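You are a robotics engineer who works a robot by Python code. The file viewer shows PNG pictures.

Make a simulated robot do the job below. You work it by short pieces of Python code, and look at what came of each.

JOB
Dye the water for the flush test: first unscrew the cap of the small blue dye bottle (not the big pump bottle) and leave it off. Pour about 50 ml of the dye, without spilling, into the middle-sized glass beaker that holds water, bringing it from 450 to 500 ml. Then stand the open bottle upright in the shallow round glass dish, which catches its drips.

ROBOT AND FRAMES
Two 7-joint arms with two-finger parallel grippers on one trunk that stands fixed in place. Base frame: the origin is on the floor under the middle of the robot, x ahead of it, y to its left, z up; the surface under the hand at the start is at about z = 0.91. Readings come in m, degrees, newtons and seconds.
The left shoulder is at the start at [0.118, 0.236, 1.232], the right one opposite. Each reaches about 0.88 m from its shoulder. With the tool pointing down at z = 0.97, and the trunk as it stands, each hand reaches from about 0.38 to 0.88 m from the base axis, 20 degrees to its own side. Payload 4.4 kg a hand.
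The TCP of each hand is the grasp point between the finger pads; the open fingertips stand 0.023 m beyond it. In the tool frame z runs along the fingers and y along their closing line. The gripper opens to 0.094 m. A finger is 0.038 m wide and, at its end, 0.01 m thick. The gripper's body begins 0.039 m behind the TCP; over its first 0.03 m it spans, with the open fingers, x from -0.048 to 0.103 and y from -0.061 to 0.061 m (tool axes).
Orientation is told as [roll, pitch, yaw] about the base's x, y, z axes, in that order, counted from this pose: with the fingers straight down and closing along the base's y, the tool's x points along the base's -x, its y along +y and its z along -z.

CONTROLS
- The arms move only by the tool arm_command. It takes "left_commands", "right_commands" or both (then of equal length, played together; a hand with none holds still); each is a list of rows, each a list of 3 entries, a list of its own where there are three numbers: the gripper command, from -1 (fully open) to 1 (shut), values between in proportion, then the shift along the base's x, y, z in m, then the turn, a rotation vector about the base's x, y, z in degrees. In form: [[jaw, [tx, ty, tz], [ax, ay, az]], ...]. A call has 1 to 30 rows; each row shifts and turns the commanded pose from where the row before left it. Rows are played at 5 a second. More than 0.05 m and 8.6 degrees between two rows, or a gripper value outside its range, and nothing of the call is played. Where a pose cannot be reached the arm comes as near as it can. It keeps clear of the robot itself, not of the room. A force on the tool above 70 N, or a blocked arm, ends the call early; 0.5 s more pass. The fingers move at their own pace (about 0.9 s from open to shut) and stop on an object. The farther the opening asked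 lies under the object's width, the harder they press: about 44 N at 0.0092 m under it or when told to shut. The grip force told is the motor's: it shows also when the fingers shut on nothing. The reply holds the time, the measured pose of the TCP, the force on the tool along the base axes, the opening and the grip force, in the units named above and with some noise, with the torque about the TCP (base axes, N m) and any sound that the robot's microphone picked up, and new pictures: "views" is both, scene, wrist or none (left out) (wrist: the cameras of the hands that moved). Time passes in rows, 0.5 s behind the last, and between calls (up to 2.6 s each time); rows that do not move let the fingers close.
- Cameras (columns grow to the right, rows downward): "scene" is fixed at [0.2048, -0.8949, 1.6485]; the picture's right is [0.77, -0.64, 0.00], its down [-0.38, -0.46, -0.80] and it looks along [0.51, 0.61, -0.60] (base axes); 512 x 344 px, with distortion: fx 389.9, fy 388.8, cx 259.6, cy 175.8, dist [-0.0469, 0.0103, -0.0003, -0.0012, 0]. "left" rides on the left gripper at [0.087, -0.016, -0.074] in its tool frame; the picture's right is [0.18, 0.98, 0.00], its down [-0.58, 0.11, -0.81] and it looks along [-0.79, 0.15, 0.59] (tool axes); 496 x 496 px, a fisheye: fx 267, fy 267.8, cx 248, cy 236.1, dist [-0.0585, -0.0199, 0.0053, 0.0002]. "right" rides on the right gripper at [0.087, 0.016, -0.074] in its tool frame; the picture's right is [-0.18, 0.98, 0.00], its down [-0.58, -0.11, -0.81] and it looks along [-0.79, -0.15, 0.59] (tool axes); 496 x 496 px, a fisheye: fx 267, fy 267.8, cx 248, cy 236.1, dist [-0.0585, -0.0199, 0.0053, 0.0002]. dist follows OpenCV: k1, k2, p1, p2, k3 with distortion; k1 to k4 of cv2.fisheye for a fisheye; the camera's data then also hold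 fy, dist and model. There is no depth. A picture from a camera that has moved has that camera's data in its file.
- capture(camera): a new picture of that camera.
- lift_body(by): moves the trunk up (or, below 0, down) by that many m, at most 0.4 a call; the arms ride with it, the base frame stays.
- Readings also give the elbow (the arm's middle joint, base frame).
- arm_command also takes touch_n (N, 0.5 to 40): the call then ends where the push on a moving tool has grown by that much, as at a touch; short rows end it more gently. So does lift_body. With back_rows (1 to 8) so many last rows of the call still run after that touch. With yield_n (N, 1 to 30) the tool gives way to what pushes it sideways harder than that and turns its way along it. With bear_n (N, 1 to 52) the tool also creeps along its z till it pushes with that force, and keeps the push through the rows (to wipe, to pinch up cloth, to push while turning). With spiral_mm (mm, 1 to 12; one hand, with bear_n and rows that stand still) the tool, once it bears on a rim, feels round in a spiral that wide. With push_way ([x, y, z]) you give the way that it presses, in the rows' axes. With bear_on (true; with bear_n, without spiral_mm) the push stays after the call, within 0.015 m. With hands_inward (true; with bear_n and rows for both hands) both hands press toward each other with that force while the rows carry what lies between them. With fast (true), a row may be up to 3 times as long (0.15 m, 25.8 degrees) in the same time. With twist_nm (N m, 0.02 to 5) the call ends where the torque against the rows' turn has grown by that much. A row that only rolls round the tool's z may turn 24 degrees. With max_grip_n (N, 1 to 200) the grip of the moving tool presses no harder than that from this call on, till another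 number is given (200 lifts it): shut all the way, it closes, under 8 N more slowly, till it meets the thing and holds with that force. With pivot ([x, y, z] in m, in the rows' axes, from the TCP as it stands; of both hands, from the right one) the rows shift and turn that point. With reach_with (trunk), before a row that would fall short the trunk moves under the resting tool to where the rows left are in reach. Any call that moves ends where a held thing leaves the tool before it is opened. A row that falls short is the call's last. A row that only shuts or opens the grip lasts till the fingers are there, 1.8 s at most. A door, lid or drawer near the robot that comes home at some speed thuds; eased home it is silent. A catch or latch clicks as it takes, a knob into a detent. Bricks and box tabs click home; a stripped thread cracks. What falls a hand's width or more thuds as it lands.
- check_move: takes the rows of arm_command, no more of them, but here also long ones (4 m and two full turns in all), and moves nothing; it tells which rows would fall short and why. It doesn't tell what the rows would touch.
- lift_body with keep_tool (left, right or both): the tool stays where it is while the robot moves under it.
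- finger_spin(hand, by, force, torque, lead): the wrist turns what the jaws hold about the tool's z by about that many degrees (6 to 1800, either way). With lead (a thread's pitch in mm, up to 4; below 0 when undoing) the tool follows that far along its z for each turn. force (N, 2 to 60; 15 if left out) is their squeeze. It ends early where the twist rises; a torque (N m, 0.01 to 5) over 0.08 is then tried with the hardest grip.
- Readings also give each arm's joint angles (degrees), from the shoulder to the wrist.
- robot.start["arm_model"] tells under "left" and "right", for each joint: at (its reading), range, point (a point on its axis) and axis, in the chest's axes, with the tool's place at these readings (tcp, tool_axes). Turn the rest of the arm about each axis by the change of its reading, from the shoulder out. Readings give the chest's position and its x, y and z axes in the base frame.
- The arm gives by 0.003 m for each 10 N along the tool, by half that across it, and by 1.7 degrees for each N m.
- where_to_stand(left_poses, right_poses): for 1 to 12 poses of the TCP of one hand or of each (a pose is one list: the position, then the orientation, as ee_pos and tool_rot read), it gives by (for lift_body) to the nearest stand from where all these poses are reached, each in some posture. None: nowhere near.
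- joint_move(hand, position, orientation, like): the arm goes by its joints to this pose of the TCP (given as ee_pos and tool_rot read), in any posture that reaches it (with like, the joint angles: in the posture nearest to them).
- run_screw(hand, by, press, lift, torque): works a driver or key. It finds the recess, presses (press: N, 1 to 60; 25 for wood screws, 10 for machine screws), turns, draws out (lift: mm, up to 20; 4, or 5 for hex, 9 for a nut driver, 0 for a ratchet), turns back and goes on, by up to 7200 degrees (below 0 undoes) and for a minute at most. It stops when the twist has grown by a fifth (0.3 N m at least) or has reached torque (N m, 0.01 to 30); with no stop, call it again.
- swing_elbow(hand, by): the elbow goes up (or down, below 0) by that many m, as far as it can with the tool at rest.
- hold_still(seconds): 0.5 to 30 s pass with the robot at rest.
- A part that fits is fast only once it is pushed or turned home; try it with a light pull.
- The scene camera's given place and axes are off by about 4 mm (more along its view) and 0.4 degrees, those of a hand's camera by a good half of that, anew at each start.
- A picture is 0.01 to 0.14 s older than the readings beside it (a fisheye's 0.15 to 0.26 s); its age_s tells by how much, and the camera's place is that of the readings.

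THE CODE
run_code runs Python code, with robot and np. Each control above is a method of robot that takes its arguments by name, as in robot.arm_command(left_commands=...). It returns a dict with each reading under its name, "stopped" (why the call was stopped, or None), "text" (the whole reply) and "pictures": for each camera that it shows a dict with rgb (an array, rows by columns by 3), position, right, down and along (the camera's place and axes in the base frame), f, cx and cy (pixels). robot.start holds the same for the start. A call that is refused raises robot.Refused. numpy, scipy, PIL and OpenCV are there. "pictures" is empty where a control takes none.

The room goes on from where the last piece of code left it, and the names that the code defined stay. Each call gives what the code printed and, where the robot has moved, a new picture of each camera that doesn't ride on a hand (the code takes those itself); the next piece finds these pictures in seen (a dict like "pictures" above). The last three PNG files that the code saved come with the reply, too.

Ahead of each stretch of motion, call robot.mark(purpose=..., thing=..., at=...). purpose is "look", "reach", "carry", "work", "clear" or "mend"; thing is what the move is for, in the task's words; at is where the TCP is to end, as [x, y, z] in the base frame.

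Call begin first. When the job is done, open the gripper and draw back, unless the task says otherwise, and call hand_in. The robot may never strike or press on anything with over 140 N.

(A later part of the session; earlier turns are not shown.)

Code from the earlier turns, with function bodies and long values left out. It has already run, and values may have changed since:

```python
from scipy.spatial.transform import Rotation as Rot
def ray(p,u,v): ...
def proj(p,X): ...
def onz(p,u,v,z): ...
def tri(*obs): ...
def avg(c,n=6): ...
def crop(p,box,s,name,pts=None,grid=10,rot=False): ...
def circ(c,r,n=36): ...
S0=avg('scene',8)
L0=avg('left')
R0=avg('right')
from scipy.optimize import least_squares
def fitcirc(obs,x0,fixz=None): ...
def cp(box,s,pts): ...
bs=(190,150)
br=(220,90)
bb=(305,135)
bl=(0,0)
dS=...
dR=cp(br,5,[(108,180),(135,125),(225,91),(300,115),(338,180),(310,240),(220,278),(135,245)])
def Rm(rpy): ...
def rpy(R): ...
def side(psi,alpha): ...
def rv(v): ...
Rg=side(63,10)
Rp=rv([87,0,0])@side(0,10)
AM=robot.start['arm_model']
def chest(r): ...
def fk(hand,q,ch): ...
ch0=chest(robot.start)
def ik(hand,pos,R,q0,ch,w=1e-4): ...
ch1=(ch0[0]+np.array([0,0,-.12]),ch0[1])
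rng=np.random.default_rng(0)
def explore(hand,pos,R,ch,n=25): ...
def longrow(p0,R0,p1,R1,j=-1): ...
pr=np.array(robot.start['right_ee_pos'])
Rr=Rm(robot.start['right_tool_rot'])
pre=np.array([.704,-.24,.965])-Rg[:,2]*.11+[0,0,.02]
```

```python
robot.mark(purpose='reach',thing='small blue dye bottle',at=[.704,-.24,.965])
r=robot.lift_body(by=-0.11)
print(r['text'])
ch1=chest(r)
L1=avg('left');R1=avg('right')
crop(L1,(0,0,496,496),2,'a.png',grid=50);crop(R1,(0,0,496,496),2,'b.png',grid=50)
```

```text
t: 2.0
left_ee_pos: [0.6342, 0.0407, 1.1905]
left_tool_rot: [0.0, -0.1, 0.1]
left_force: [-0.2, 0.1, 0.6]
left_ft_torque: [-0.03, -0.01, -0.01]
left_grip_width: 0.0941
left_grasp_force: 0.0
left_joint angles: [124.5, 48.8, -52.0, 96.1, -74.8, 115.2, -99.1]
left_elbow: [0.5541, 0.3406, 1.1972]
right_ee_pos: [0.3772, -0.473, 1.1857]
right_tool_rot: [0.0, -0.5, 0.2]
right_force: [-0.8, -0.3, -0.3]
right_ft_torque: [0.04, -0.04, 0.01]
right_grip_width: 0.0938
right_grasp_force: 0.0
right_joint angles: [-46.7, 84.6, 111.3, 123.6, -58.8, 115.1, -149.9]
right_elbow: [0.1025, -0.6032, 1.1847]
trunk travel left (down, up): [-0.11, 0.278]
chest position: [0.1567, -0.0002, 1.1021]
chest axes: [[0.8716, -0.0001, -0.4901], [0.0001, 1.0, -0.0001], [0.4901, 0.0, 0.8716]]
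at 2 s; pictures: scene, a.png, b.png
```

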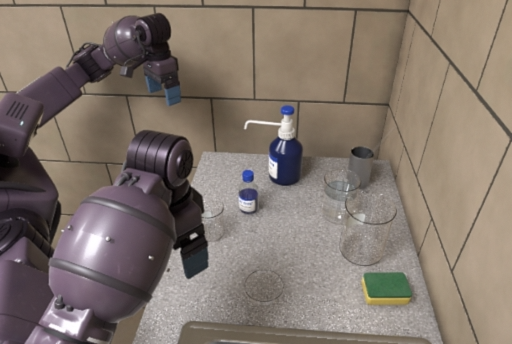

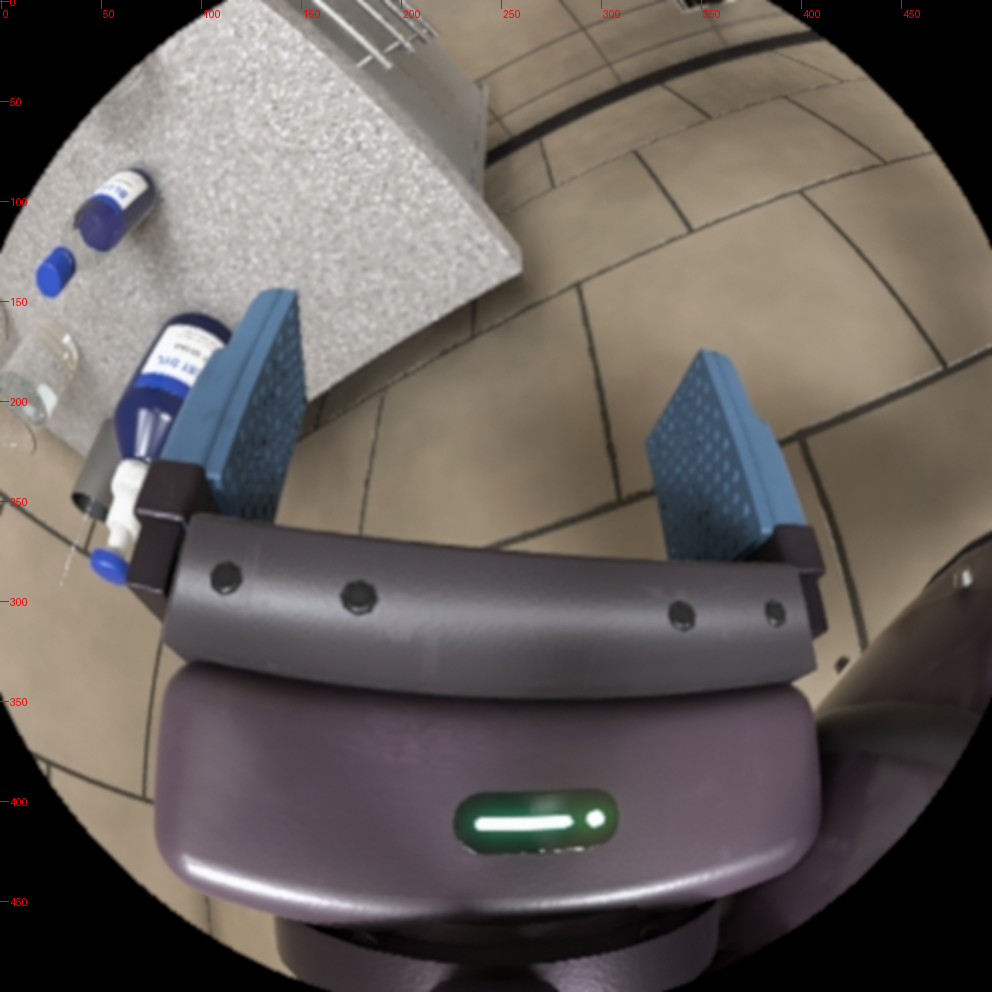

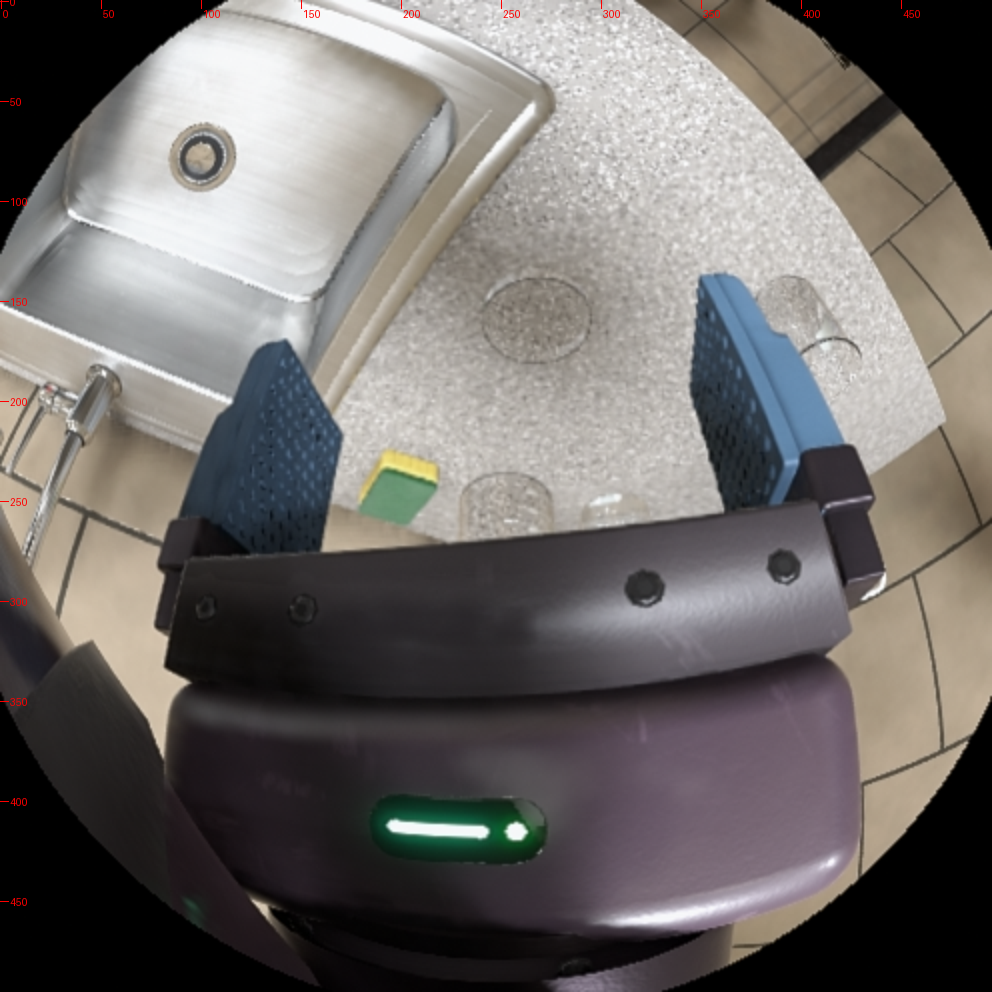

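```python
last=r
def pose(h,r=None):
    r=r or last
    return np.array(r[h+'_ee_pos']),Rm(r[h+'_tool_rot'])
B=np.array([.702,-.241,.965])
Rg=side(64,10)
pre=B-Rg[:,2]*.10+[0,0,.04]
print('pre',pre);explore('right',pre,Rg,ch1,30)
print('grasp');explore('right',B,Rg,ch1,30)
pr,Rr=pose('right')
print(robot.check_move(right_commands=[longrow(pr,Rr,pre,Rg),longrow(pre,Rg,B,Rg)])['text'])
```

```text
pre [ 0.65882887 -0.32951393  1.02236482]
   [ 0.432 -0.287  0.803] [  64.   14.   51.  112.   78. -115.  141.]
   [ 0.432 -0.287  0.803] [  64.   14.   51.  112.   78. -115.  141.]
   [ 0.332 -0.459  0.817] [ 44.  40.  28. 111. 100. -79. 141.]
   [ 0.317 -0.488  0.835] [ 41.  45.  25. 111. -75.  73. -40.]
   [ 0.313 -0.497  0.841] [ 41.  47.  24. 111. 106. -71. 139.]
   [ 0.298 -0.527  0.869] [ 38.  53.  20. 110. 112. -64. 137.]
   [ 0.294 -0.537  0.88 ] [ 37.  56.  18. 110. -66.  61. -44.]
   [ 0.29  -0.544  0.889] [ 36.  58.  17. 110. 116. -59. 135.]
   [ 0.282 -0.562  0.914] [ 34.  63.  14. 110. -59.  54. -49.]
   [ 0.277 -0.575  0.937] [ 33.  67.  12. 110. -54.  51. -52.]
   [ 0.269 -0.608  1.048] [ 29.  86.  -0. 110. 156. -37. 105.]
   [ 0.27  -0.609  1.061] [ 29.  88.  -2. 110. -20.  37. -78.]
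   [ 0.27  -0.609  1.063] [ 29.  88.  -2. 110. 161. -36. 101.]
   [ 0.27  -0.609  1.067] [ 30.  89.  -3. 110. 162. -36. 100.]
   [ 0.271 -0.61   1.073] [ 30.  90.  -4. 110. 164. -36.  98.]
   [ 0.271 -0.61   1.073] [ 30.  90.  -4. 110. 164. -36.  98.]
   [ 0.286 -0.6    1.162] [  53.  104.  -39.  111. -164.  -36.   71.]
   [ 0.286 -0.6    1.162] [  53.  104.  -39.  111. -164.  -36.   71.]
   [ 0.289 -0.597  1.173] [  67.  106.  -55.  112.   19.   36. -113.]
   [ 0.289 -0.596  1.175] [  71.  106.  -58.  112. -160.  -36.   67.]
   [ 0.289 -0.596  1.175] [  72.  106.  -59.  112.   20.   36. -113.]
   [ 0.292 -0.594  1.183] [  88.  106.  -77.  112.   22.   37. -115.]
   [ 0.292 -0.594  1.184] [  91.  106.  -80.  112.   22.   37. -116.]
   [ 0.295 -0.591  1.193] [ 114.  106. -104.  112.   23.   38. -118.]
   [ 0.296 -0.59   1.195] [ 119.  106. -110.  112.   24.   38. -119.]
   [ 0.299 -0.587  1.204] [ 136.  105. -128.  112. -154.  -39.   59.]
   [ 0.297 -0.58   1.206] [ -38.  116.   46.  106. -149.  -40.   58.]
   [ 0.299 -0.578  1.209] [ -33.  116.   41.  106.   33.   40. -123.]
   [ 0.303 -0.573  1.22 ] [ -22.  118.   28.  107.   37.   42. -126.]
grasp
   [ 0.373 -0.323  0.771] [  52.   18.   27.  109. -100.   88.  -43.]
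   [ 0.372 -0.326  0.771] [ 52.  19.  27. 109.  80. -87. 137.]
   [ 0.346 -0.427  0.801] [ 46.  35.  14. 108. -88.  68. -42.]
   [ 0.43  -0.174  0.805] [  69.   -3.   52.  110.   59. -115.  126.]
   [ 0.43  -0.174  0.805] [  69.   -3.   52.  110.   59. -115.  126.]
   [ 0.339 -0.467  0.827] [ 45.  43.   8. 108.  98. -60. 137.]
   [ 0.338 -0.469  0.829] [ 45.  44.   7. 108.  98. -59. 137.]
   [ 0.334 -0.516  0.874] [ 44.  54.  -1. 108. -72.  48. -46.]
   [ 0.333 -0.516  0.876] [ 44.  55.  -1. 108. -72.  48. -46.]
   [ 0.333 -0.537  0.904] [ 44.  60.  -6. 108. -66.  42. -50.]
   [ 0.337 -0.564  0.959] [ 47.  70. -16. 108. -51.  33. -59.]
   [ 0.339 -0.569  0.974] [ 48.  73. -19. 109. 134. -31. 118.]
   [ 0.347 -0.579  1.025] [ 55.  80. -32. 109. -26.  25. -78.]
   [ 0.362 -0.579  1.092] [  73.   89.  -57.  110.    8.   23. -108.]
   [ 0.365 -0.578  1.102] [  77.   89.  -63.  110.   13.   23. -112.]
   [ 0.372 -0.573  1.124] [  87.   91.  -76.  110.   24.   25. -122.]
   [ 0.372 -0.573  1.125] [  88.   91.  -76.  110.   24.   25. -122.]
   [ 0.373 -0.573  1.127] [  88.   91.  -77.  110. -155.  -25.   57.]
   [ 0.383 -0.564  1.155] [ 104.   91.  -96.  110.   37.   28. -134.]
   [ 0.385 -0.562  1.16 ] [ 107.   91. -100.  110.   39.   28. -135.]
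   [ 0.389 -0.558  1.169] [ 112.   91. -106.  110. -138.  -29.   42.]
   [ 0.426 -0.51   1.242] [ 142.   81. -147.  109. -115.  -43.   25.]
   [ 0.426 -0.51   1.242] [ 142.   81. -147.  109. -115.  -43.   25.]
   [ 0.429 -0.454  1.266] [ -30.  147.   19.  103. -103.  -54.   26.]
every row is in reach
at 2 s; pictures: scene
```

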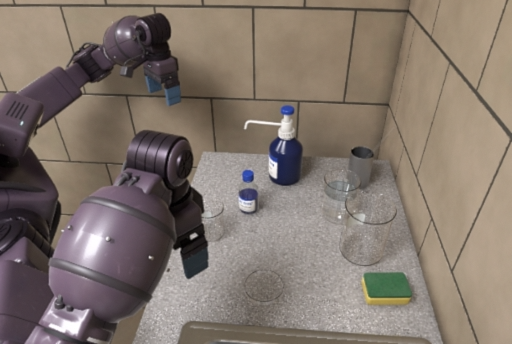

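```python
q0=np.array(last['right_joint angles'])
qpre,e1,e2=ik('right',pre,Rg,[34,95,-12,110,-3,35,-92],ch1)
print(qpre.round(1),e1,e2)
for s in np.linspace(0,1,11):
    p,R,pts=fk('right',q0+(qpre-q0)*s,ch1)
    print(p.round(3),'z',R[:,2].round(2),'cam',(p+R@[.087,.016,-.074]).round(3),'wr',pts[5].round(3),'el',pts[3].round(3))
print('faucet',tri((R0,73,160),(R1,52,190)))
print('cap top',tri((S0,247.3,172.8),(L0,62.3,100),(L1,24.7,138.5)))
```

```text
[ 32.2  96.1 -10.8 110.1  -2.8  34.8 -92.9] 1.8854739805339557e-07 0.0001398057278436469
[ 0.379 -0.475  1.185] z [ 0.01 -0.   -1.  ] cam [ 0.291 -0.459  1.258] wr [ 0.378 -0.474  1.347] el [ 0.101 -0.605  1.184]
[ 0.405 -0.454  1.157] z [ 0.01  0.22 -0.98] cam [ 0.319 -0.45   1.234] wr [ 0.404 -0.49   1.315] el [ 0.116 -0.611  1.164]
[ 0.431 -0.431  1.136] z [-0.    0.42 -0.91] cam [ 0.347 -0.436  1.216] wr [ 0.431 -0.5    1.283] el [ 0.134 -0.616  1.146]
[ 0.456 -0.407  1.12 ] z [-0.01  0.6  -0.8 ] cam [ 0.378 -0.42   1.203] wr [ 0.458 -0.504  1.25 ] el [ 0.153 -0.618  1.131]
[ 0.482 -0.383  1.108] z [-0.01  0.74 -0.67] cam [ 0.41  -0.405  1.196] wr [ 0.484 -0.503  1.217] el [ 0.172 -0.62   1.12 ]
[ 0.51  -0.362  1.099] z [ 0.    0.84 -0.54] cam [ 0.446 -0.391  1.19 ] wr [ 0.509 -0.499  1.186] el [ 0.192 -0.62   1.111]
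[ 0.538 -0.345  1.089] z [ 0.05  0.91 -0.41] cam [ 0.484 -0.381  1.185] wr [ 0.531 -0.493  1.155] el [ 0.211 -0.619  1.105]
[ 0.568 -0.332  1.078] z [ 0.11  0.95 -0.3 ] cam [ 0.525 -0.374  1.177] wr [ 0.55  -0.486  1.127] el [ 0.23  -0.617  1.103]
[ 0.599 -0.325  1.064] z [ 0.2   0.95 -0.22] cam [ 0.568 -0.372  1.164] wr [ 0.566 -0.479  1.099] el [ 0.247 -0.614  1.103]
[ 0.63  -0.323  1.045] z [ 0.31  0.93 -0.18] cam [ 0.609 -0.377  1.145] wr [ 0.579 -0.475  1.074] el [ 0.262 -0.611  1.105]
[ 0.659 -0.33   1.022] z [ 0.43  0.89 -0.17] cam [ 0.648 -0.388  1.121] wr [ 0.589 -0.473  1.051] el [ 0.275 -0.608  1.11 ]
faucet (array([ 0.50262858, -0.92421404,  0.92657703]), [0.0015389787042510202, 0.0015389787042509896])
cap top (array([ 0.70116694, -0.24220687,  1.0383428 ]), [0.0035861380647377885, 0.001597785693812382, 0.0034905708118111007])
at 2 s; pictures: none, as the robot has not moved
```

```python
pre=np.array([.652,-.365,1.065])
qpre,e1,e2=ik('right',pre,Rg,[28,97,-2,112,-15,40,-80],ch1)
print(qpre.round(1),e1,e2)
for s in np.linspace(0,1,6):
    p,R,pts=fk('right',q0+(qpre-q0)*s,ch1)
    print(p.round(3),'z',R[:,2].round(2),'wr',pts[5].round(3),'el',pts[3].round(3))
r=robot.joint_move(hand='right',position=pre.tolist(),orientation=rpy(Rg).tolist(),like=qpre.tolist()); last=r
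print(r['text'])
R2=avg('right');crop(R2,(0,0,496,496),2,'b.png',grid=50)
```

```text
[ 19.5  93.   10.3 107.  -13.5  41.9 -79.6] 1.0070795803821155e-06 0.000511649674692893
[ 0.379 -0.475  1.185] z [ 0.01 -0.   -1.  ] wr [ 0.378 -0.474  1.347] el [ 0.101 -0.605  1.184]
[ 0.428 -0.443  1.146] z [ 0.04  0.38 -0.93] wr [ 0.422 -0.504  1.296] el [ 0.127 -0.614  1.151]
[ 0.478 -0.409  1.123] z [ 0.06  0.67 -0.74] wr [ 0.468 -0.519  1.243] el [ 0.157 -0.619  1.125]
[ 0.533 -0.382  1.108] z [ 0.13  0.86 -0.5 ] wr [ 0.512 -0.52   1.189] el [ 0.19  -0.62   1.107]
[ 0.592 -0.365  1.091] z [ 0.25  0.92 -0.29] wr [ 0.551 -0.515  1.139] el [ 0.222 -0.618  1.098]
[ 0.652 -0.365  1.065] z [ 0.43  0.89 -0.17] wr [ 0.582 -0.508  1.093] el [ 0.251 -0.614  1.096]
t: 6.1
left_ee_pos: [0.6369, 0.0409, 1.1878]
left_tool_rot: [0.0, 0.0, 0.1]
left_force: [-0.9, -0.7, 0.1]
left_ft_torque: [0.0, -0.05, 0.0]
left_grip_width: 0.0941
left_grasp_force: 0.0
left_joint angles: [123.8, 48.4, -51.5, 96.0, -75.4, 115.5, -99.1]
left_elbow: [0.5583, 0.3425, 1.1933]
right_ee_pos: [0.6516, -0.3655, 1.066]
right_tool_rot: [-0.4, 79.9, -116.4]
right_force: [-0.1, 0.3, -0.6]
right_ft_torque: [-0.03, 0.01, -0.01]
right_grip_width: 0.0938
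right_grasp_force: 0.1
right_joint angles: [19.5, 92.9, 10.3, 107.0, -13.9, 41.9, -79.2]
right_elbow: [0.251, -0.6119, 1.0952]
trunk travel left (down, up): [-0.11, 0.278]
chest position: [0.1568, 0.0002, 1.1028]
chest axes: [[0.8723, 0.0, -0.489], [0.0, 1.0, -0.0001], [0.489, 0.0001, 0.8723]]
at 6 s; pictures: scene, b.png
```

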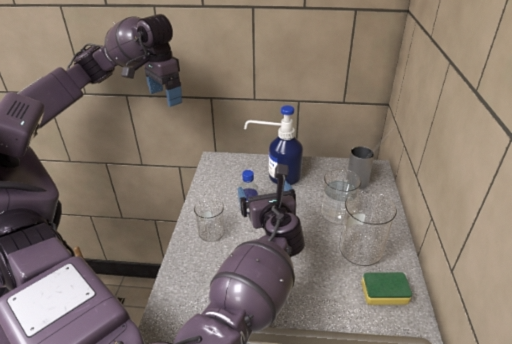

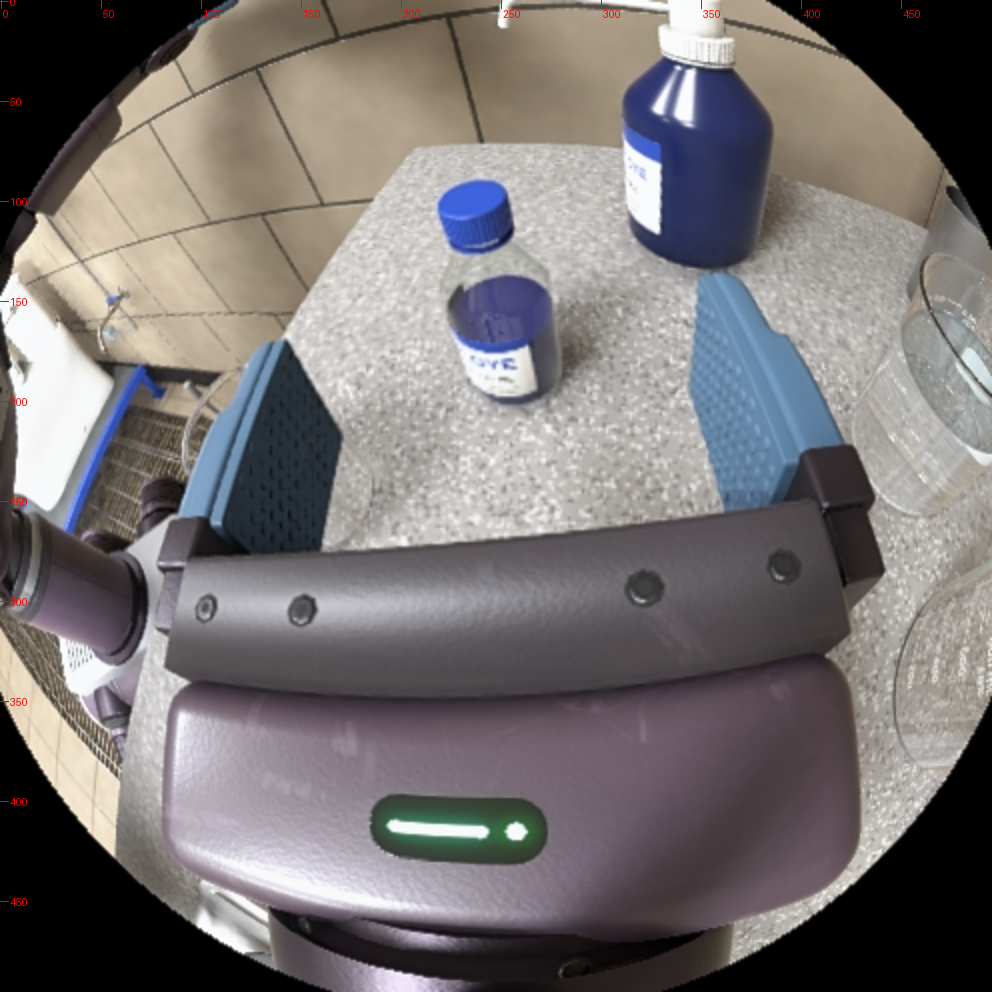

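```python
R2=avg('right',10);S2=avg('scene',10)
crop(R2,(205,80,295,210),9,'a.png')
crop(R2,(415,115,496,270),7,'b.png')
crop(S2,(110,0,330,260),4,'c.png',grid=20)
print(R2['position'])
```

```text
[ 0.6409 -0.4229  1.1641]
at 6 s; pictures: a.png, b.png, c.png
```

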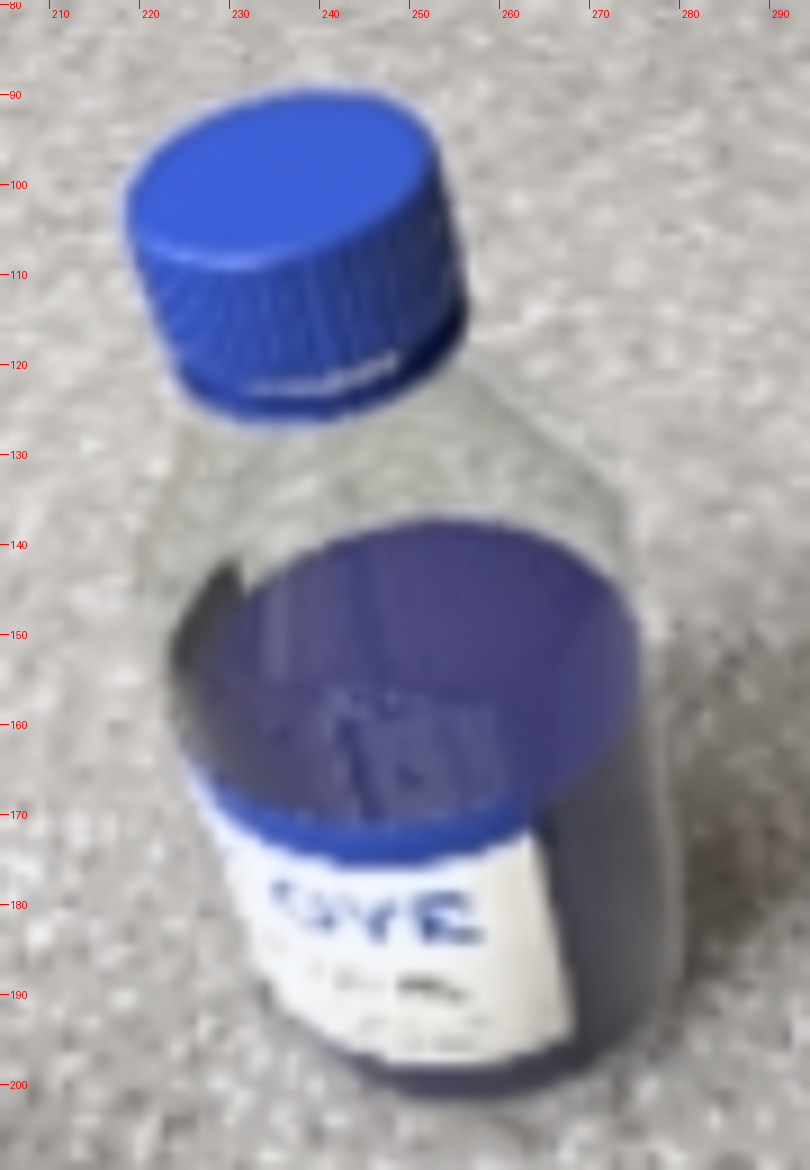

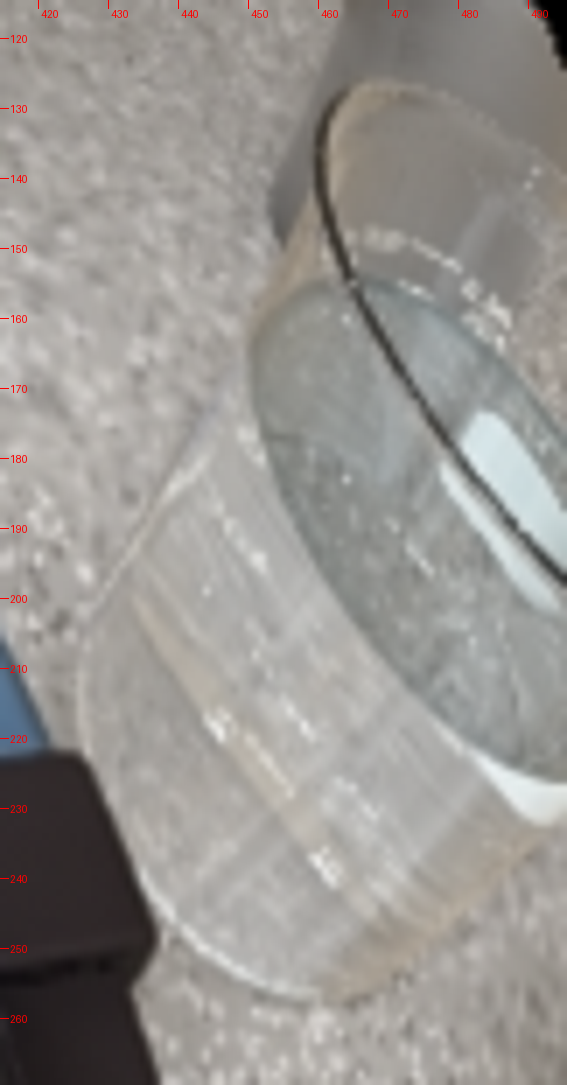

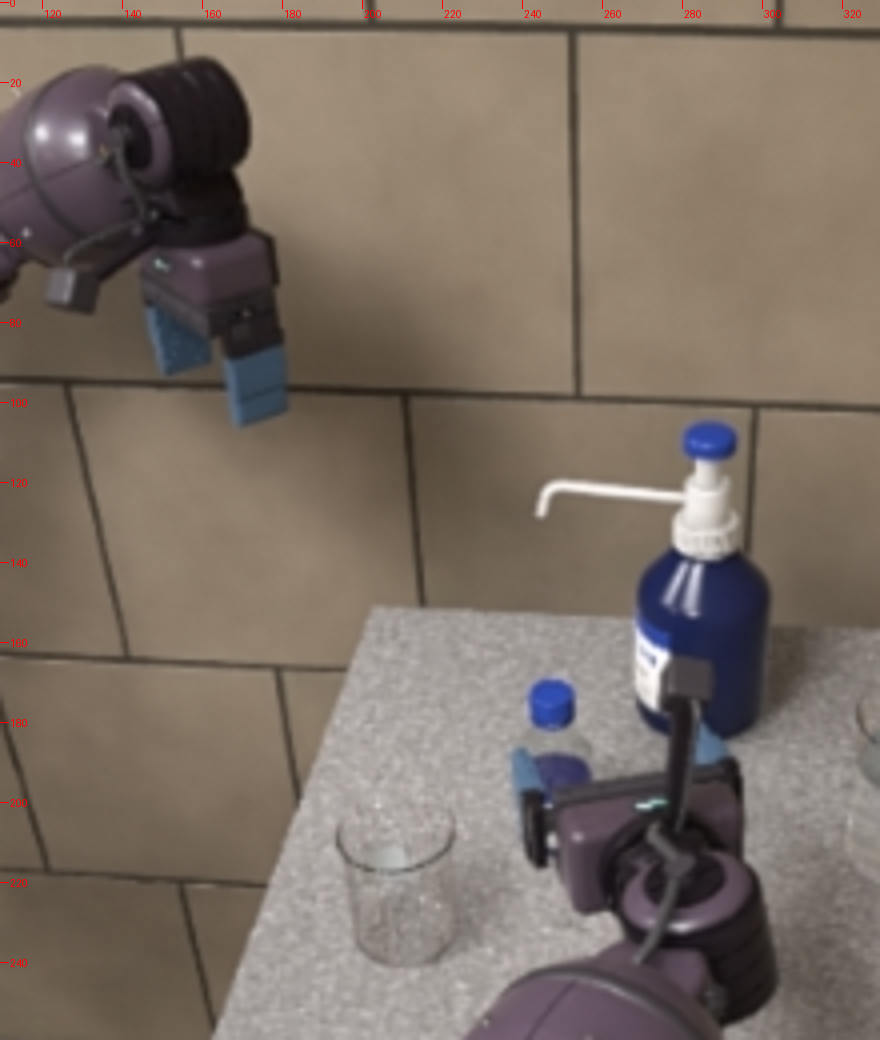

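```python
def corr(p,c):
    p=dict(p); M=np.stack([p['right'],p['down'],p['along']],1)
    p['position']=p['position']+M@c[:3]; M=M@rv(c[3:6])
    p['right'],p['down'],p['along']=M.T; return p
def rays_cam(p,pts):
    q=dict(p); q['position']=np.zeros(3); q['right'],q['down'],q['along']=np.eye(3)
    return np.array([ray(q,u,v)[1] for u,v in pts])
def circ_res(p,dc,c,r):
    # angular distance (px) of rays to a horizontal circle
    M=np.stack([p['right'],p['down'],p['along']],1); d=dc@M.T; o=p['position']
    def g(d):
        X=o+d*((c[2]-o[2])/d[:,2])[:,None]; return np.hypot(X[:,0]-c[0],X[:,1]-c[1])-r
    g0=g(d); gr=np.stack([(g(d+1e-6*e)-g0)/1e-6 for e in np.eye(3)],1)
    return g0/np.linalg.norm(gr,axis=1)*p['f']
a2=(205,80);b2=(415,115)
OB=[]
def add(name,cam,p,pts): OB.append((name,cam,p,rays_cam(p,pts)))
add('cap','r',R2,cp(a2,9,[(127,205),(160,148),(230,105),(320,90),(400,103),(435,150),(400,205),(330,245),(240,265),(160,250)]))
add('liq','r',R2,cp(a2,9,[(250,597),(320,548),(440,517),(540,535),(615,590),(638,660),(610,745),(555,793)]))
add('base','r',R2,cp(a2,9,[(340,1065),(400,1092),(480,1103),(560,1088),(630,1045)]))
add('wrim','r',R2,cp(b2,7,[(335,100),(320,160),(330,230),(370,320),(440,435),(510,525),(563,580)]))
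add('wsurf','r',R2,cp(b2,7,[(250,360),(280,300),(360,275),(440,305),(520,380),(265,440),(320,575),(400,690),(470,750),(550,785)]))
add('wbase','r',R2,cp(b2,7,[(78,690),(95,780),(150,900),(220,965),(320,1002)]))
add('wrim','s',S0,cp(bb,8,[(157,345),(175,395),(230,432),(320,450),(400,435),(440,395)]))
add('wrim','r',R0,cp(br,5,[(350,850),(375,815),(440,795),(500,805),(528,835)]))
add('wrim','l',L0,cp(bl,5,[(80,815),(110,800),(150,815),(185,860),(198,910),(188,940)]))
add('wsurf','s',S0,cp(bb,8,[(160,435),(190,385),(260,367),(340,380),(405,420),(415,470),(310,528),(230,510),(180,475)]))
add('wsurf','r',R0,cp(br,5,[(352,785),(375,755),(435,738),(490,752),(508,780)]))
add('wsurf','l',L0,cp(bl,5,[(150,755),(120,790),(125,840),(190,888),(225,860),(205,790)]))
add('dish','s',S0,dS);add('dish','r',R0,dR)
add('dish','r',R1,cp((0,0),2,[(482,322),(537,278),(591,318),(535,363)]))
add('srim','s',S0,cp(bs,10,[(135,677),(185,682),(250,668),(305,635),(335,585),(325,535)])+[(193.8,208.5)])
add('srim','r',R0,cp(br,5,[(762,258),(785,220),(820,200),(860,195),(900,213),(920,250)]))
add('srim','l',L0,cp(bl,5,[(330,228),(375,200),(410,155)]))
add('brim','s',S0,cp(bb,8,[(325,540),(345,610),(420,680),(560,714),(680,690),(733,620)]))
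add('brim','r',R0,cp(br,5,[(42,860),(80,815),(165,795),(250,815),(290,855)]))
add('bbase','s',S0,cp(bb,8,[(280,900),(320,980),(400,1033),(490,1045),(590,1010)]))
add('bbase','r',R0,cp(br,5,[(65,610),(100,572),(160,555),(225,572),(260,610)]))
add('bbase','r',R2,cp((0,0),2,[(925,605),(900,650),(895,700),(910,745)]))
PT=[('cap','s',S0,(247.3,172.8)),('cap','l',L0,(62.3,100)),('cap','l',L1,(24.7,138.5)),('liq','s',S0,(248,193.5)),('liq','l',L0,(83,83.5)),
 ('corner','s',S0,(202.5,151.2)),('corner','l',L0,(258.5,105.5)),('corner','r',R0,(456.5,183)),('corner','r',R2,(207,73)),('corner','l',L1,(261.5,135)),('corner','r',R1,(472.5,209.5))]
v0=dict(bx=.702,by=-.241,capz=1.038,capr=.015,liqz=.967,liqr=.026,baser=.025,tz=.91,wx=.877,wy=-.415,wrz=1.031,wrr=.047,wsz=.994,wsr=.043,wbr=.043,dx=.56,dy=-.474,dz=.915,dr=.045,sx=.565,sy=-.253,sz=1.005,sr=.04,gx=.825,gy=-.543,gz=1.05,gr=.057,gbr=.052,cx=.764,cy=.087)
names=list(v0)
def geo(v):
    return dict(cap=([v['bx'],v['by'],v['capz']],v['capr']),liq=([v['bx'],v['by'],v['liqz']],v['liqr']),base=([v['bx'],v['by'],v['tz']+.003],v['baser']),
     wrim=([v['wx'],v['wy'],v['wrz']],v['wrr']),wsurf=([v['wx'],v['wy'],v['wsz']],v['wsr']),wbase=([v['wx'],v['wy'],v['tz']+.002],v['wbr']),dish=([v['dx'],v['dy'],v['dz']],v['dr']),
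     srim=([v['sx'],v['sy'],v['sz']],v['sr']),brim=([v['gx'],v['gy'],v['gz']],v['gr']),bbase=([v['gx'],v['gy'],v['tz']+.002],v['gbr']),corner=([v['cx'],v['cy'],v['tz']],0))
sig=np.r_[[.004,.004,.008,.4,.4,.4],[.0025]*3,[.25]*3,[.0025]*3,[.25]*3]
def res(x):
    C=dict(s=x[:6],l=x[6:12],r=x[12:18]); v=dict(zip(names,x[18:])); G=geo(v); out=[x[:18]/sig,[(v['tz']-.91)/.004]]
    for n,cam,p,dc in OB: out.append(circ_res(corr(p,C[cam]),dc,*G[n])/.7)
    for n,cam,p,uv in PT: out.append((proj(corr(p,C[cam]),np.array(G[n][0]))[0]-uv)/.7)
    return np.concatenate(out)
s=least_squares(res,np.r_[np.zeros(18),list(v0.values())],x_scale=np.r_[sig,[.003]*len(v0)],loss='soft_l1')
x=s.x;CC=dict(s=x[:6],l=x[6:12],r=x[12:18]);V=dict(zip(names,x[18:]))
sd=np.sqrt(np.diag(np.linalg.inv(s.jac.T@s.jac)))
print({k:v.round(4) for k,v in CC.items()},np.std(s.fun))
for i,k in enumerate(names): print(k,round(V[k],4),round(sd[18+i],4),end='; ')
p,R=pose('right')
print();print(proj(corr(R2,CC['r']),np.array([p+R@[a,b,.023] for a in(.019,-.019) for b in(-.047,.047)])),proj(R2,np.array([p+R@[a,b,.023] for a in(.019,-.019) for b in(-.047,.047)])))
print('spout',tri((corr(S2,CC['s']),245,129),(corr(R2,CC['r']),251.5,12.5)))
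```

```text
{'s': array([-2.000e-03, -1.000e-04,  1.500e-03, -2.810e-01, -1.662e-01,
        4.273e-01]), 'l': array([ 0.001 ,  0.0003, -0.0006,  0.2369, -0.134 ,  0.1015]), 'r': array([-0.0006,  0.0015,  0.0024, -0.2054,  0.0831,  0.0435])} 0.6379107425916696
bx 0.6987 0.0016; by -0.2414 0.0015; capz 1.0377 0.0018; capr 0.0146 0.0003; liqz 0.9661 0.0019; liqr 0.0254 0.0004; baser 0.0257 0.0011; tz 0.9115 0.0022; wx 0.8727 0.0024; wy -0.4159 0.0012; wrz 1.031 0.002; wrr 0.0468 0.0007; wsz 0.9934 0.0021; wsr 0.0427 0.0005; wbr 0.0416 0.0014; dx 0.5569 0.0022; dy -0.4748 0.0012; dz 0.9234 0.0031; dr 0.0436 0.0005; sx 0.5654 0.0015; sy -0.2529 0.0015; sz 0.9997 0.0023; sr 0.0367 0.0007; gx 0.8163 0.0023; gy -0.5443 0.0013; gz 1.0573 0.0023; gr 0.057 0.0008; gbr 0.0514 0.001; cx 0.7608 0.0022; cy 0.0868 0.0026; 
[[146.40128296 167.78929624]
 [348.25709824 137.00836403]
 [174.81970365 217.37306557]
 [343.47528407 196.23629372]] [[147.17119258 172.789054  ]
 [345.95033071 142.62727454]
 [175.25087699 221.13272751]
 [341.44374141 200.52576277]]
spout (array([ 0.78932294, -0.11903296,  1.08009695]), [0.0005540311781631337, 0.000554031178163127])
at 6 s; pictures: none, as the robot has not moved
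```

```python
R2c=corr(R2,CC['r'])
def sil(p,u,v,c,a=np.array([0,0,1.])):
    o,d=ray(p,u,v); n=np.cross(d,a); n/=np.linalg.norm(n)
    t=np.linalg.lstsq(np.stack([d,-a],1),c-o,rcond=None)[0]
    return round(float((o-c)@n),4),round(float(t[1]),4)
c0=np.array([V['bx'],V['by'],V['tz']])
for uv in cp(a2,9,[(435,150),(127,205),(467,310),(178,370),(480,380),(178,420),(625,505),(135,550),(665,720),(682,930),(165,700),(225,900)]): print(sil(R2c,*uv,c0))
def cylhit(p,u,v,c,r):
    o,d=ray(p,u,v); a=d[:2]@d[:2]; b=2*d[:2]@(o-c)[:2]; cc=((o-c)[:2]**2).sum()-r*r
    t=(-b-np.sqrt(b*b-4*a*cc))/2/a; return (o+t*d-c)[2]
print('cap low',[cylhit(R2c,*uv,c0,.015) for uv in cp(a2,9,[(300,255),(300,383),(300,422)])])
print('label',[cylhit(R2c,*uv,c0,.0275) for uv in cp(a2,9,[(400,825),(400,868),(450,1065)])])
from scipy.interpolate import CubicSpline,PchipInterpolator
from scipy.spatial.transform import Slerp,RotationSpline
def path(way,n,ease=True):
    Ps=np.array([w[0] for w in way],float);Rs=Rot.from_matrix(np.array([w[1] for w in way]))
    d=np.linalg.norm(np.diff(Ps,axis=0),axis=1)+0.1*(Rs[1:]*Rs[:-1].inv()).magnitude()
    t=np.r_[0,np.cumsum(d)]/d.sum(); u=np.linspace(0,1,n+1)
    if ease: u=0.3*u+0.7*(3*u**2-2*u**3)
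    u=np.clip(u,0,1)
    return PchipInterpolator(t,Ps)(u),Slerp(t,Rs)(np.clip(u,0,t[-1])).as_matrix()
def rows(Ps,Rs,j):
    js=np.broadcast_to(j,len(Ps)-1)
    return [longrow(Ps[i],Rs[i],Ps[i+1],Rs[i+1],float(js[i])) for i in range(len(Ps)-1)]
def box(x,y,z,n=7): return np.array(np.meshgrid(np.linspace(*x,n),np.linspace(*y,n),np.linspace(*z,n))).reshape(3,-1).T
def grip_pts(w,sg=1):
    h=w/2
    return np.vstack([box((-.019,.019),(h,h+.014),(-.04,.023)),box((-.019,.019),(-h-.014,-h),(-.04,.023)),box((-.048,.035),(-.061,.061),(-.1,-.039),11),box((.07,.105),(sg*.016-.02,sg*.016+.02),(-.1,-.058)),box((-.045,.045),(-.045,.045),(-.21,-.1))])
OBS=dict(small=(V['sx'],V['sy'],.04,1.002),water=(V['wx'],V['wy'],.049,1.033),big=(V['gx'],V['gy'],.059,1.06),pump=(.882,-.195,.052,1.08),spout=(.79,-.119,.006,1.11))
def clear(X):
    o={}
    for k,(x,y,r,z) in OBS.items():
        dr=np.hypot(X[:,0]-x,X[:,1]-y)-r;dz=X[:,2]-z
        o[k]=round(float(np.min(np.where((dr<0)&(dz<0),np.maximum(dr,dz),np.hypot(np.maximum(dr,0),np.maximum(dz,0))))),3)
    o['table']=round(float(X[:,2].min()-V['tz']),3); return o
Rg=side(66,12)
G=np.array([V['bx'],V['by'],.964])-0.002*np.array([np.cos(np.radians(66)),np.sin(np.radians(66)),0])
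Ps,Rs=path([pose('right'),(G-Rg[:,2]*.06+[0,0,.012],Rg),(G,Rg)],12)
for p,R in zip(Ps,Rs): print(p.round(3),clear(p+grip_pts(.094)@R.T))
print(robot.check_move(right_commands=rows(Ps,Rs,-1))['text'])
```

```text
(0.0145, 0.1251)
(-0.0142, 0.1277)
(0.0141, 0.1048)
(-0.0146, 0.1065)
(0.0139, 0.0954)
(-0.0162, 0.1004)
(0.0262, 0.0758)
(-0.0247, 0.0864)
(0.027, 0.0407)
(0.0255, -0.0008)
(-0.0274, 0.0643)
(-0.0294, 0.029)
cap low [np.float64(0.12635791206445934), np.float64(0.1114282167463172), np.float64(0.10652996267132098)]
label [np.float64(0.060266263528892305), np.float64(0.05307590268501894), np.float64(0.014815292260403679)]
[ 0.652 -0.366  1.066] {'small': 0.057, 'water': 0.115, 'big': 0.106, 'pump': 0.187, 'spout': 0.252, 'table': 0.114}
[ 0.652 -0.362  1.06 ] {'small': 0.051, 'water': 0.114, 'big': 0.107, 'pump': 0.184, 'spout': 0.249, 'table': 0.108}
[ 0.654 -0.357  1.051] {'small': 0.042, 'water': 0.115, 'big': 0.108, 'pump': 0.179, 'spout': 0.243, 'table': 0.099}
[ 0.656 -0.349  1.039] {'small': 0.031, 'water': 0.115, 'big': 0.109, 'pump': 0.171, 'spout': 0.234, 'table': 0.087}
[ 0.659 -0.339  1.026] {'small': 0.023, 'water': 0.116, 'big': 0.11, 'pump': 0.162, 'spout': 0.223, 'table': 0.075}
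[ 0.663 -0.327  1.013] {'small': 0.019, 'water': 0.118, 'big': 0.112, 'pump': 0.151, 'spout': 0.21, 'table': 0.062}
[ 0.668 -0.314  1.001] {'small': 0.017, 'water': 0.119, 'big': 0.115, 'pump': 0.138, 'spout': 0.196, 'table': 0.05}
[ 0.673 -0.3    0.991] {'small': 0.016, 'water': 0.12, 'big': 0.12, 'pump': 0.125, 'spout': 0.181, 'table': 0.04}
[ 0.678 -0.286  0.982] {'small': 0.016, 'water': 0.12, 'big': 0.126, 'pump': 0.113, 'spout': 0.166, 'table': 0.031}
[ 0.685 -0.272  0.975] {'small': 0.016, 'water': 0.121, 'big': 0.127, 'pump': 0.1, 'spout': 0.151, 'table': 0.024}
[ 0.69  -0.259  0.969] {'small': 0.016, 'water': 0.12, 'big': 0.127, 'pump': 0.089, 'spout': 0.137, 'table': 0.019}
[ 0.695 -0.249  0.966] {'small': 0.016, 'water': 0.12, 'big': 0.127, 'pump': 0.081, 'spout': 0.126, 'table': 0.016}
[ 0.698 -0.243  0.964] {'small': 0.016, 'water': 0.12, 'big': 0.127, 'pump': 0.075, 'spout': 0.119, 'table': 0.014}
every row is in reach
at 6 s; pictures: scene
```

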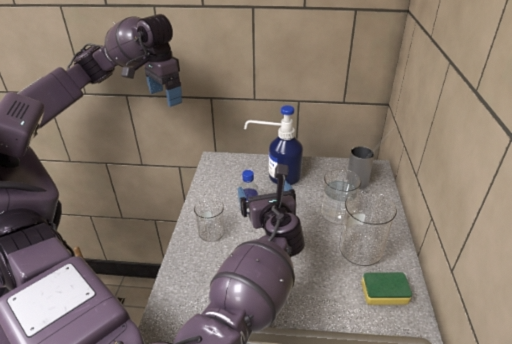

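```python
def show(r,h=None):
    print('\n'.join(l for l in r['text'].split('\n') if not l.startswith(('trunk','chest axes')) and (h is None or not l.startswith('left_' if h=='right' else 'right_'))))
robot.mark(purpose='reach',thing='small blue dye bottle',at=G.tolist())
r=robot.arm_command(right_commands=rows(Ps,Rs,np.linspace(-1,-.65,12))); last=r; show(r,'right')
R3=avg('right',8);crop(R3,(0,0,496,496),2,'b.png',grid=50)
crop(corr(R3,CC['r']),(120,20,380,290),4,'a.png',grid=20,pts=np.vstack([circ(c0+[0,0,V['capz']-V['tz']],.0146),circ(c0+[0,0,V['liqz']-V['tz']],.0254),circ(c0+[0,0,.08],.0275)]))
```

```text
t: 9.2
right_ee_pos: [0.6981, -0.242, 0.9625]
right_tool_rot: [-0.3, 78.0, -114.5]
right_force: [0.3, -0.6, 0.1]
right_ft_torque: [0.03, -0.01, 0.0]
right_grip_width: 0.0766
right_grasp_force: 0.1
right_joint angles: [53.3, 79.4, -28.8, 108.6, -33.2, 28.5, -72.5]
right_elbow: [0.3463, -0.5812, 1.018]
right joints allow a turn about the tool's z of: [320.0, -120.0]
chest position: [0.1571, 0.0001, 1.1027]
at 9 s; pictures: scene, b.png, a.png
```

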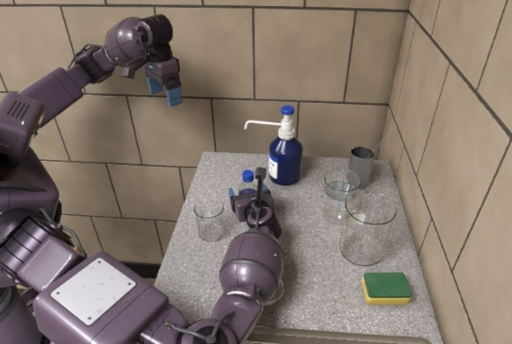

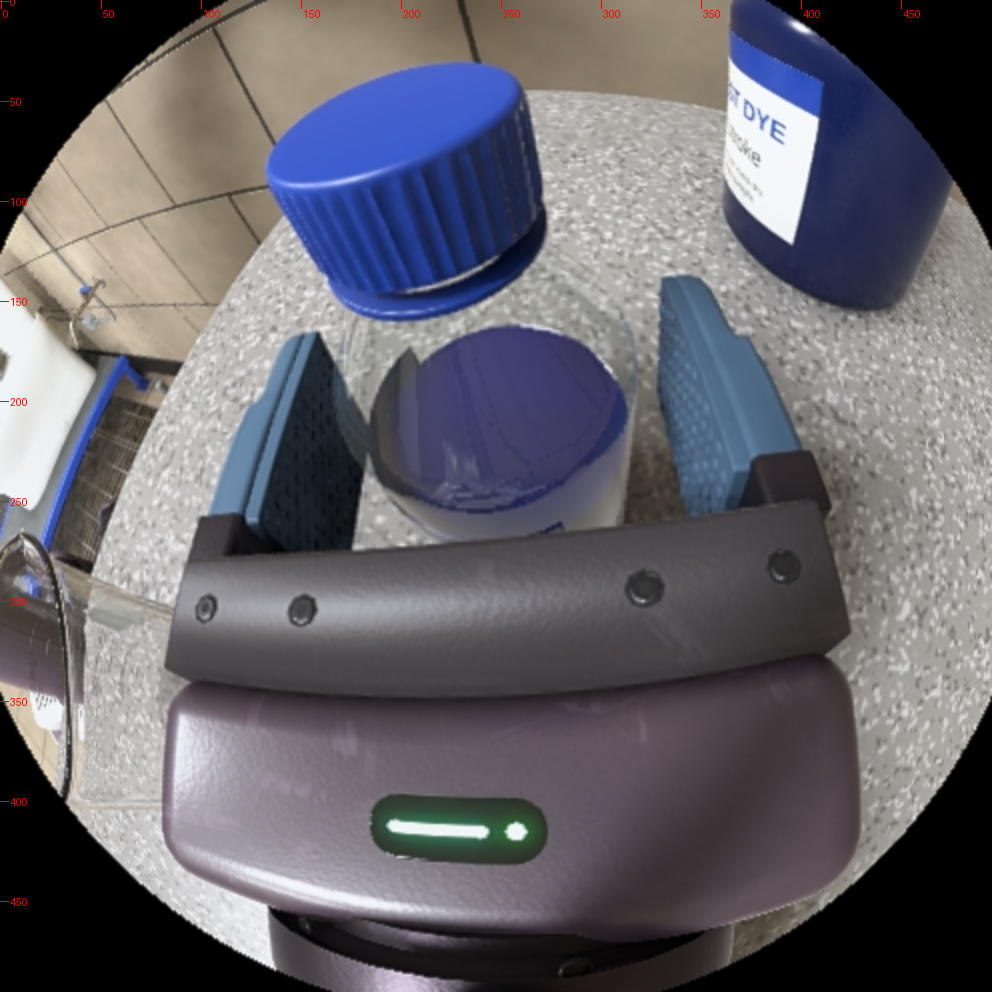

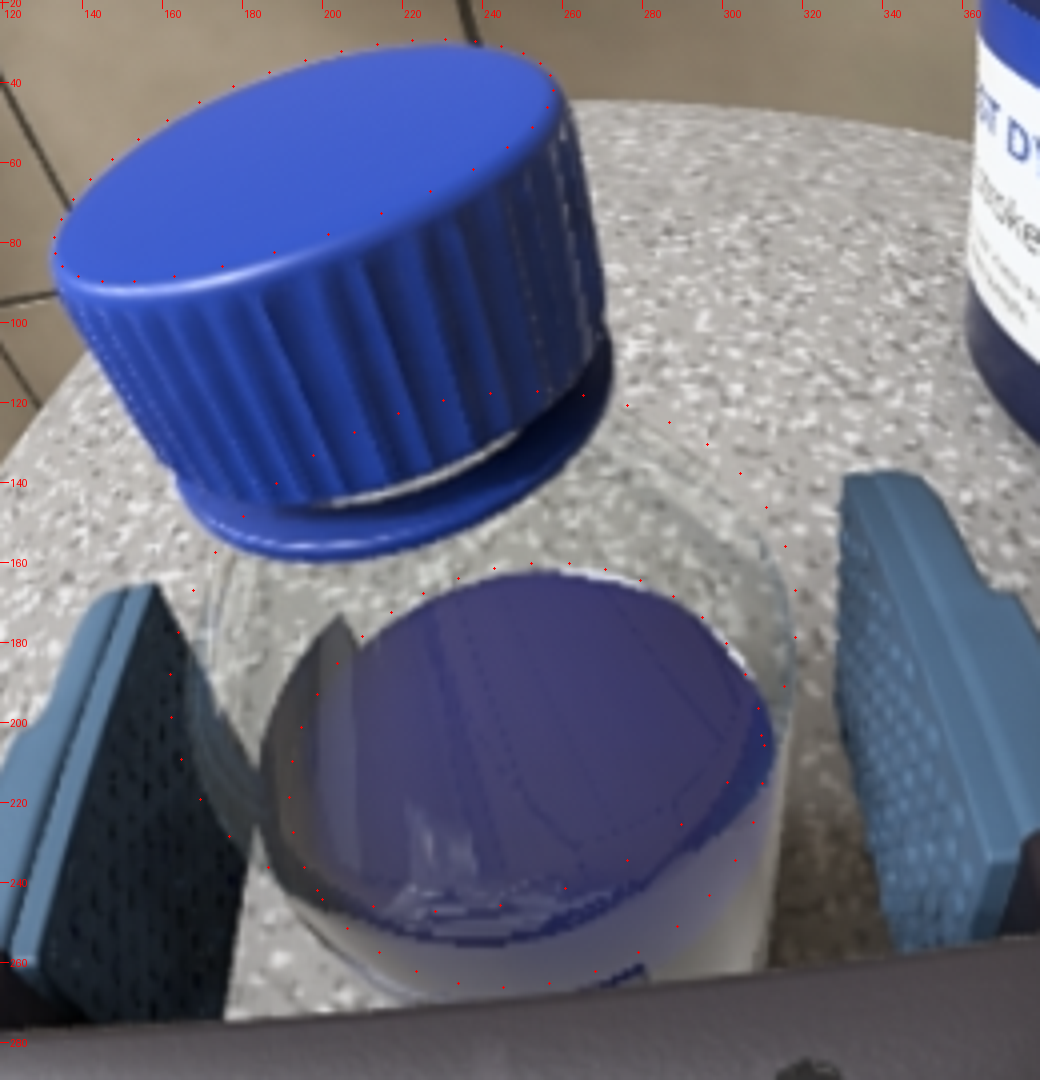

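```python
ch1=chest(last)
pr,Rr=pose('right');pl,Rl=pose('left')
U=np.array([.64,-.15])
def hdir(psi): return np.array([np.cos(np.radians(psi)),np.sin(np.radians(psi)),0])
for off in (0.001,0.011):
  for yaw in (-160,-115,-70,-25,20,65,110):
    psi=65; Ru=side(psi,12); pu=np.r_[U,1.065]-off*hdir(psi)
    pc=np.r_[U,1.065+.0835]; Rc=Rm([0,0,yaw])
    t=robot.check_move(right_commands=[longrow(pr,Rr,pu,Ru,-.2),[-.2,[0,0,0],[0,0,0]]],left_commands=[longrow(pl,Rl,pc+[0,0,.06],Rc,.1),[.1,[0,0,-.06],[0,0,0]]])['text']
    print(off,yaw,t)
explore('left',pc,Rm([0,0,-25]),ch1,12)
```

```text
0.001 -160 left hand would fall short: row 1, 2 (row 1: joint 6, 7 at its end (1 is at the shoulder); short by 0.101 m and 85.0 degrees; another posture of the arm reaches the last pose; with reach_with the robot looks for a place from which the rows are in reach)
0.001 -115 left hand would fall short: row 1, 2 (row 1: joint 6, 7 at its end (1 is at the shoulder); short by 0.066 m and 40.0 degrees; another posture of the arm reaches the last pose; with reach_with the robot looks for a place from which the rows are in reach)
0.001 -70 every row is in reach
0.001 -25 every row is in reach
0.001 20 every row is in reach
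0.001 65 every row is in reach
0.001 110 every row is in reach
0.011 -160 left hand would fall short: row 1, 2 (row 1: joint 6, 7 at its end (1 is at the shoulder); short by 0.101 m and 85.0 degrees; another posture of the arm reaches the last pose; with reach_with the robot looks for a place from which the rows are in reach)
0.011 -115 left hand would fall short: row 1, 2 (row 1: joint 6, 7 at its end (1 is at the shoulder); short by 0.066 m and 40.0 degrees; another posture of the arm reaches the last pose; with reach_with the robot looks for a place from which the rows are in reach)
0.011 -70 every row is in reach
0.011 -25 every row is in reach
0.011 20 every row is in reach
0.011 65 every row is in reach
0.011 110 every row is in reach
   [0.57  0.157 1.165] [ 126.   20.  -51.   74.   89. -115.   58.]
   [0.57  0.157 1.165] [ 126.   20.  -51.   74.   89. -115.   58.]
   [0.557 0.179 1.238] [ 137.   26.  -71.   75.  -74.  101. -124.]
at 9 s; pictures: scene
```

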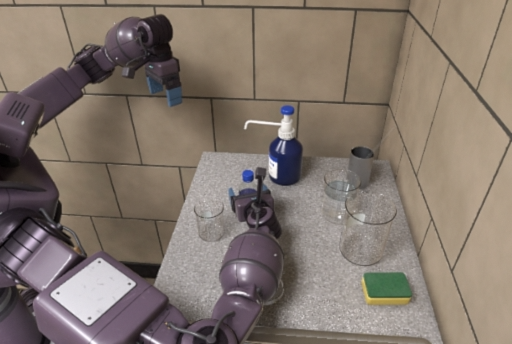

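```python
b=-hdir(65.8)
robot.mark(purpose='reach',thing='small blue dye bottle',at=(pr+b*.009).tolist())
Z=[0,0,0]
r=robot.arm_command(right_commands=[[-.55,(b*.005).tolist(),Z],[-.42,(b*.004).tolist(),Z],[-.3,Z,Z],[1,Z,Z]]); last=r; show(r,'right')
R4=avg('right',8)
crop(corr(R4,CC['r']),(120,20,380,290),4,'a.png',grid=20,pts=np.vstack([circ(c0+[0,0,V['capz']-V['tz']],.0146),circ(c0+[0,0,V['liqz']-V['tz']],.0254),circ(c0+[0,0,.08],.0275)]))
```

```text
t: 11.5
right_ee_pos: [0.6951, -0.2513, 0.964]
right_tool_rot: [0.0, 78.0, -114.3]
right_force: [-0.3, 0.2, 0.3]
right_mean force: [-0.31, 0.13, 0.12]
right_ft_torque: [0.01, -0.03, -0.01]
right_grip_width: 0.0529
right_grasp_force: 44.0
right_joint angles: [51.2, 79.9, -26.8, 108.6, -32.1, 29.5, -73.7]
right_elbow: [0.3386, -0.5795, 1.0203]
right joints allow a turn about the tool's z of: [320.0, -120.0]
chest position: [0.157, 0.0001, 1.1027]
at 12 s; pictures: scene, a.png
```

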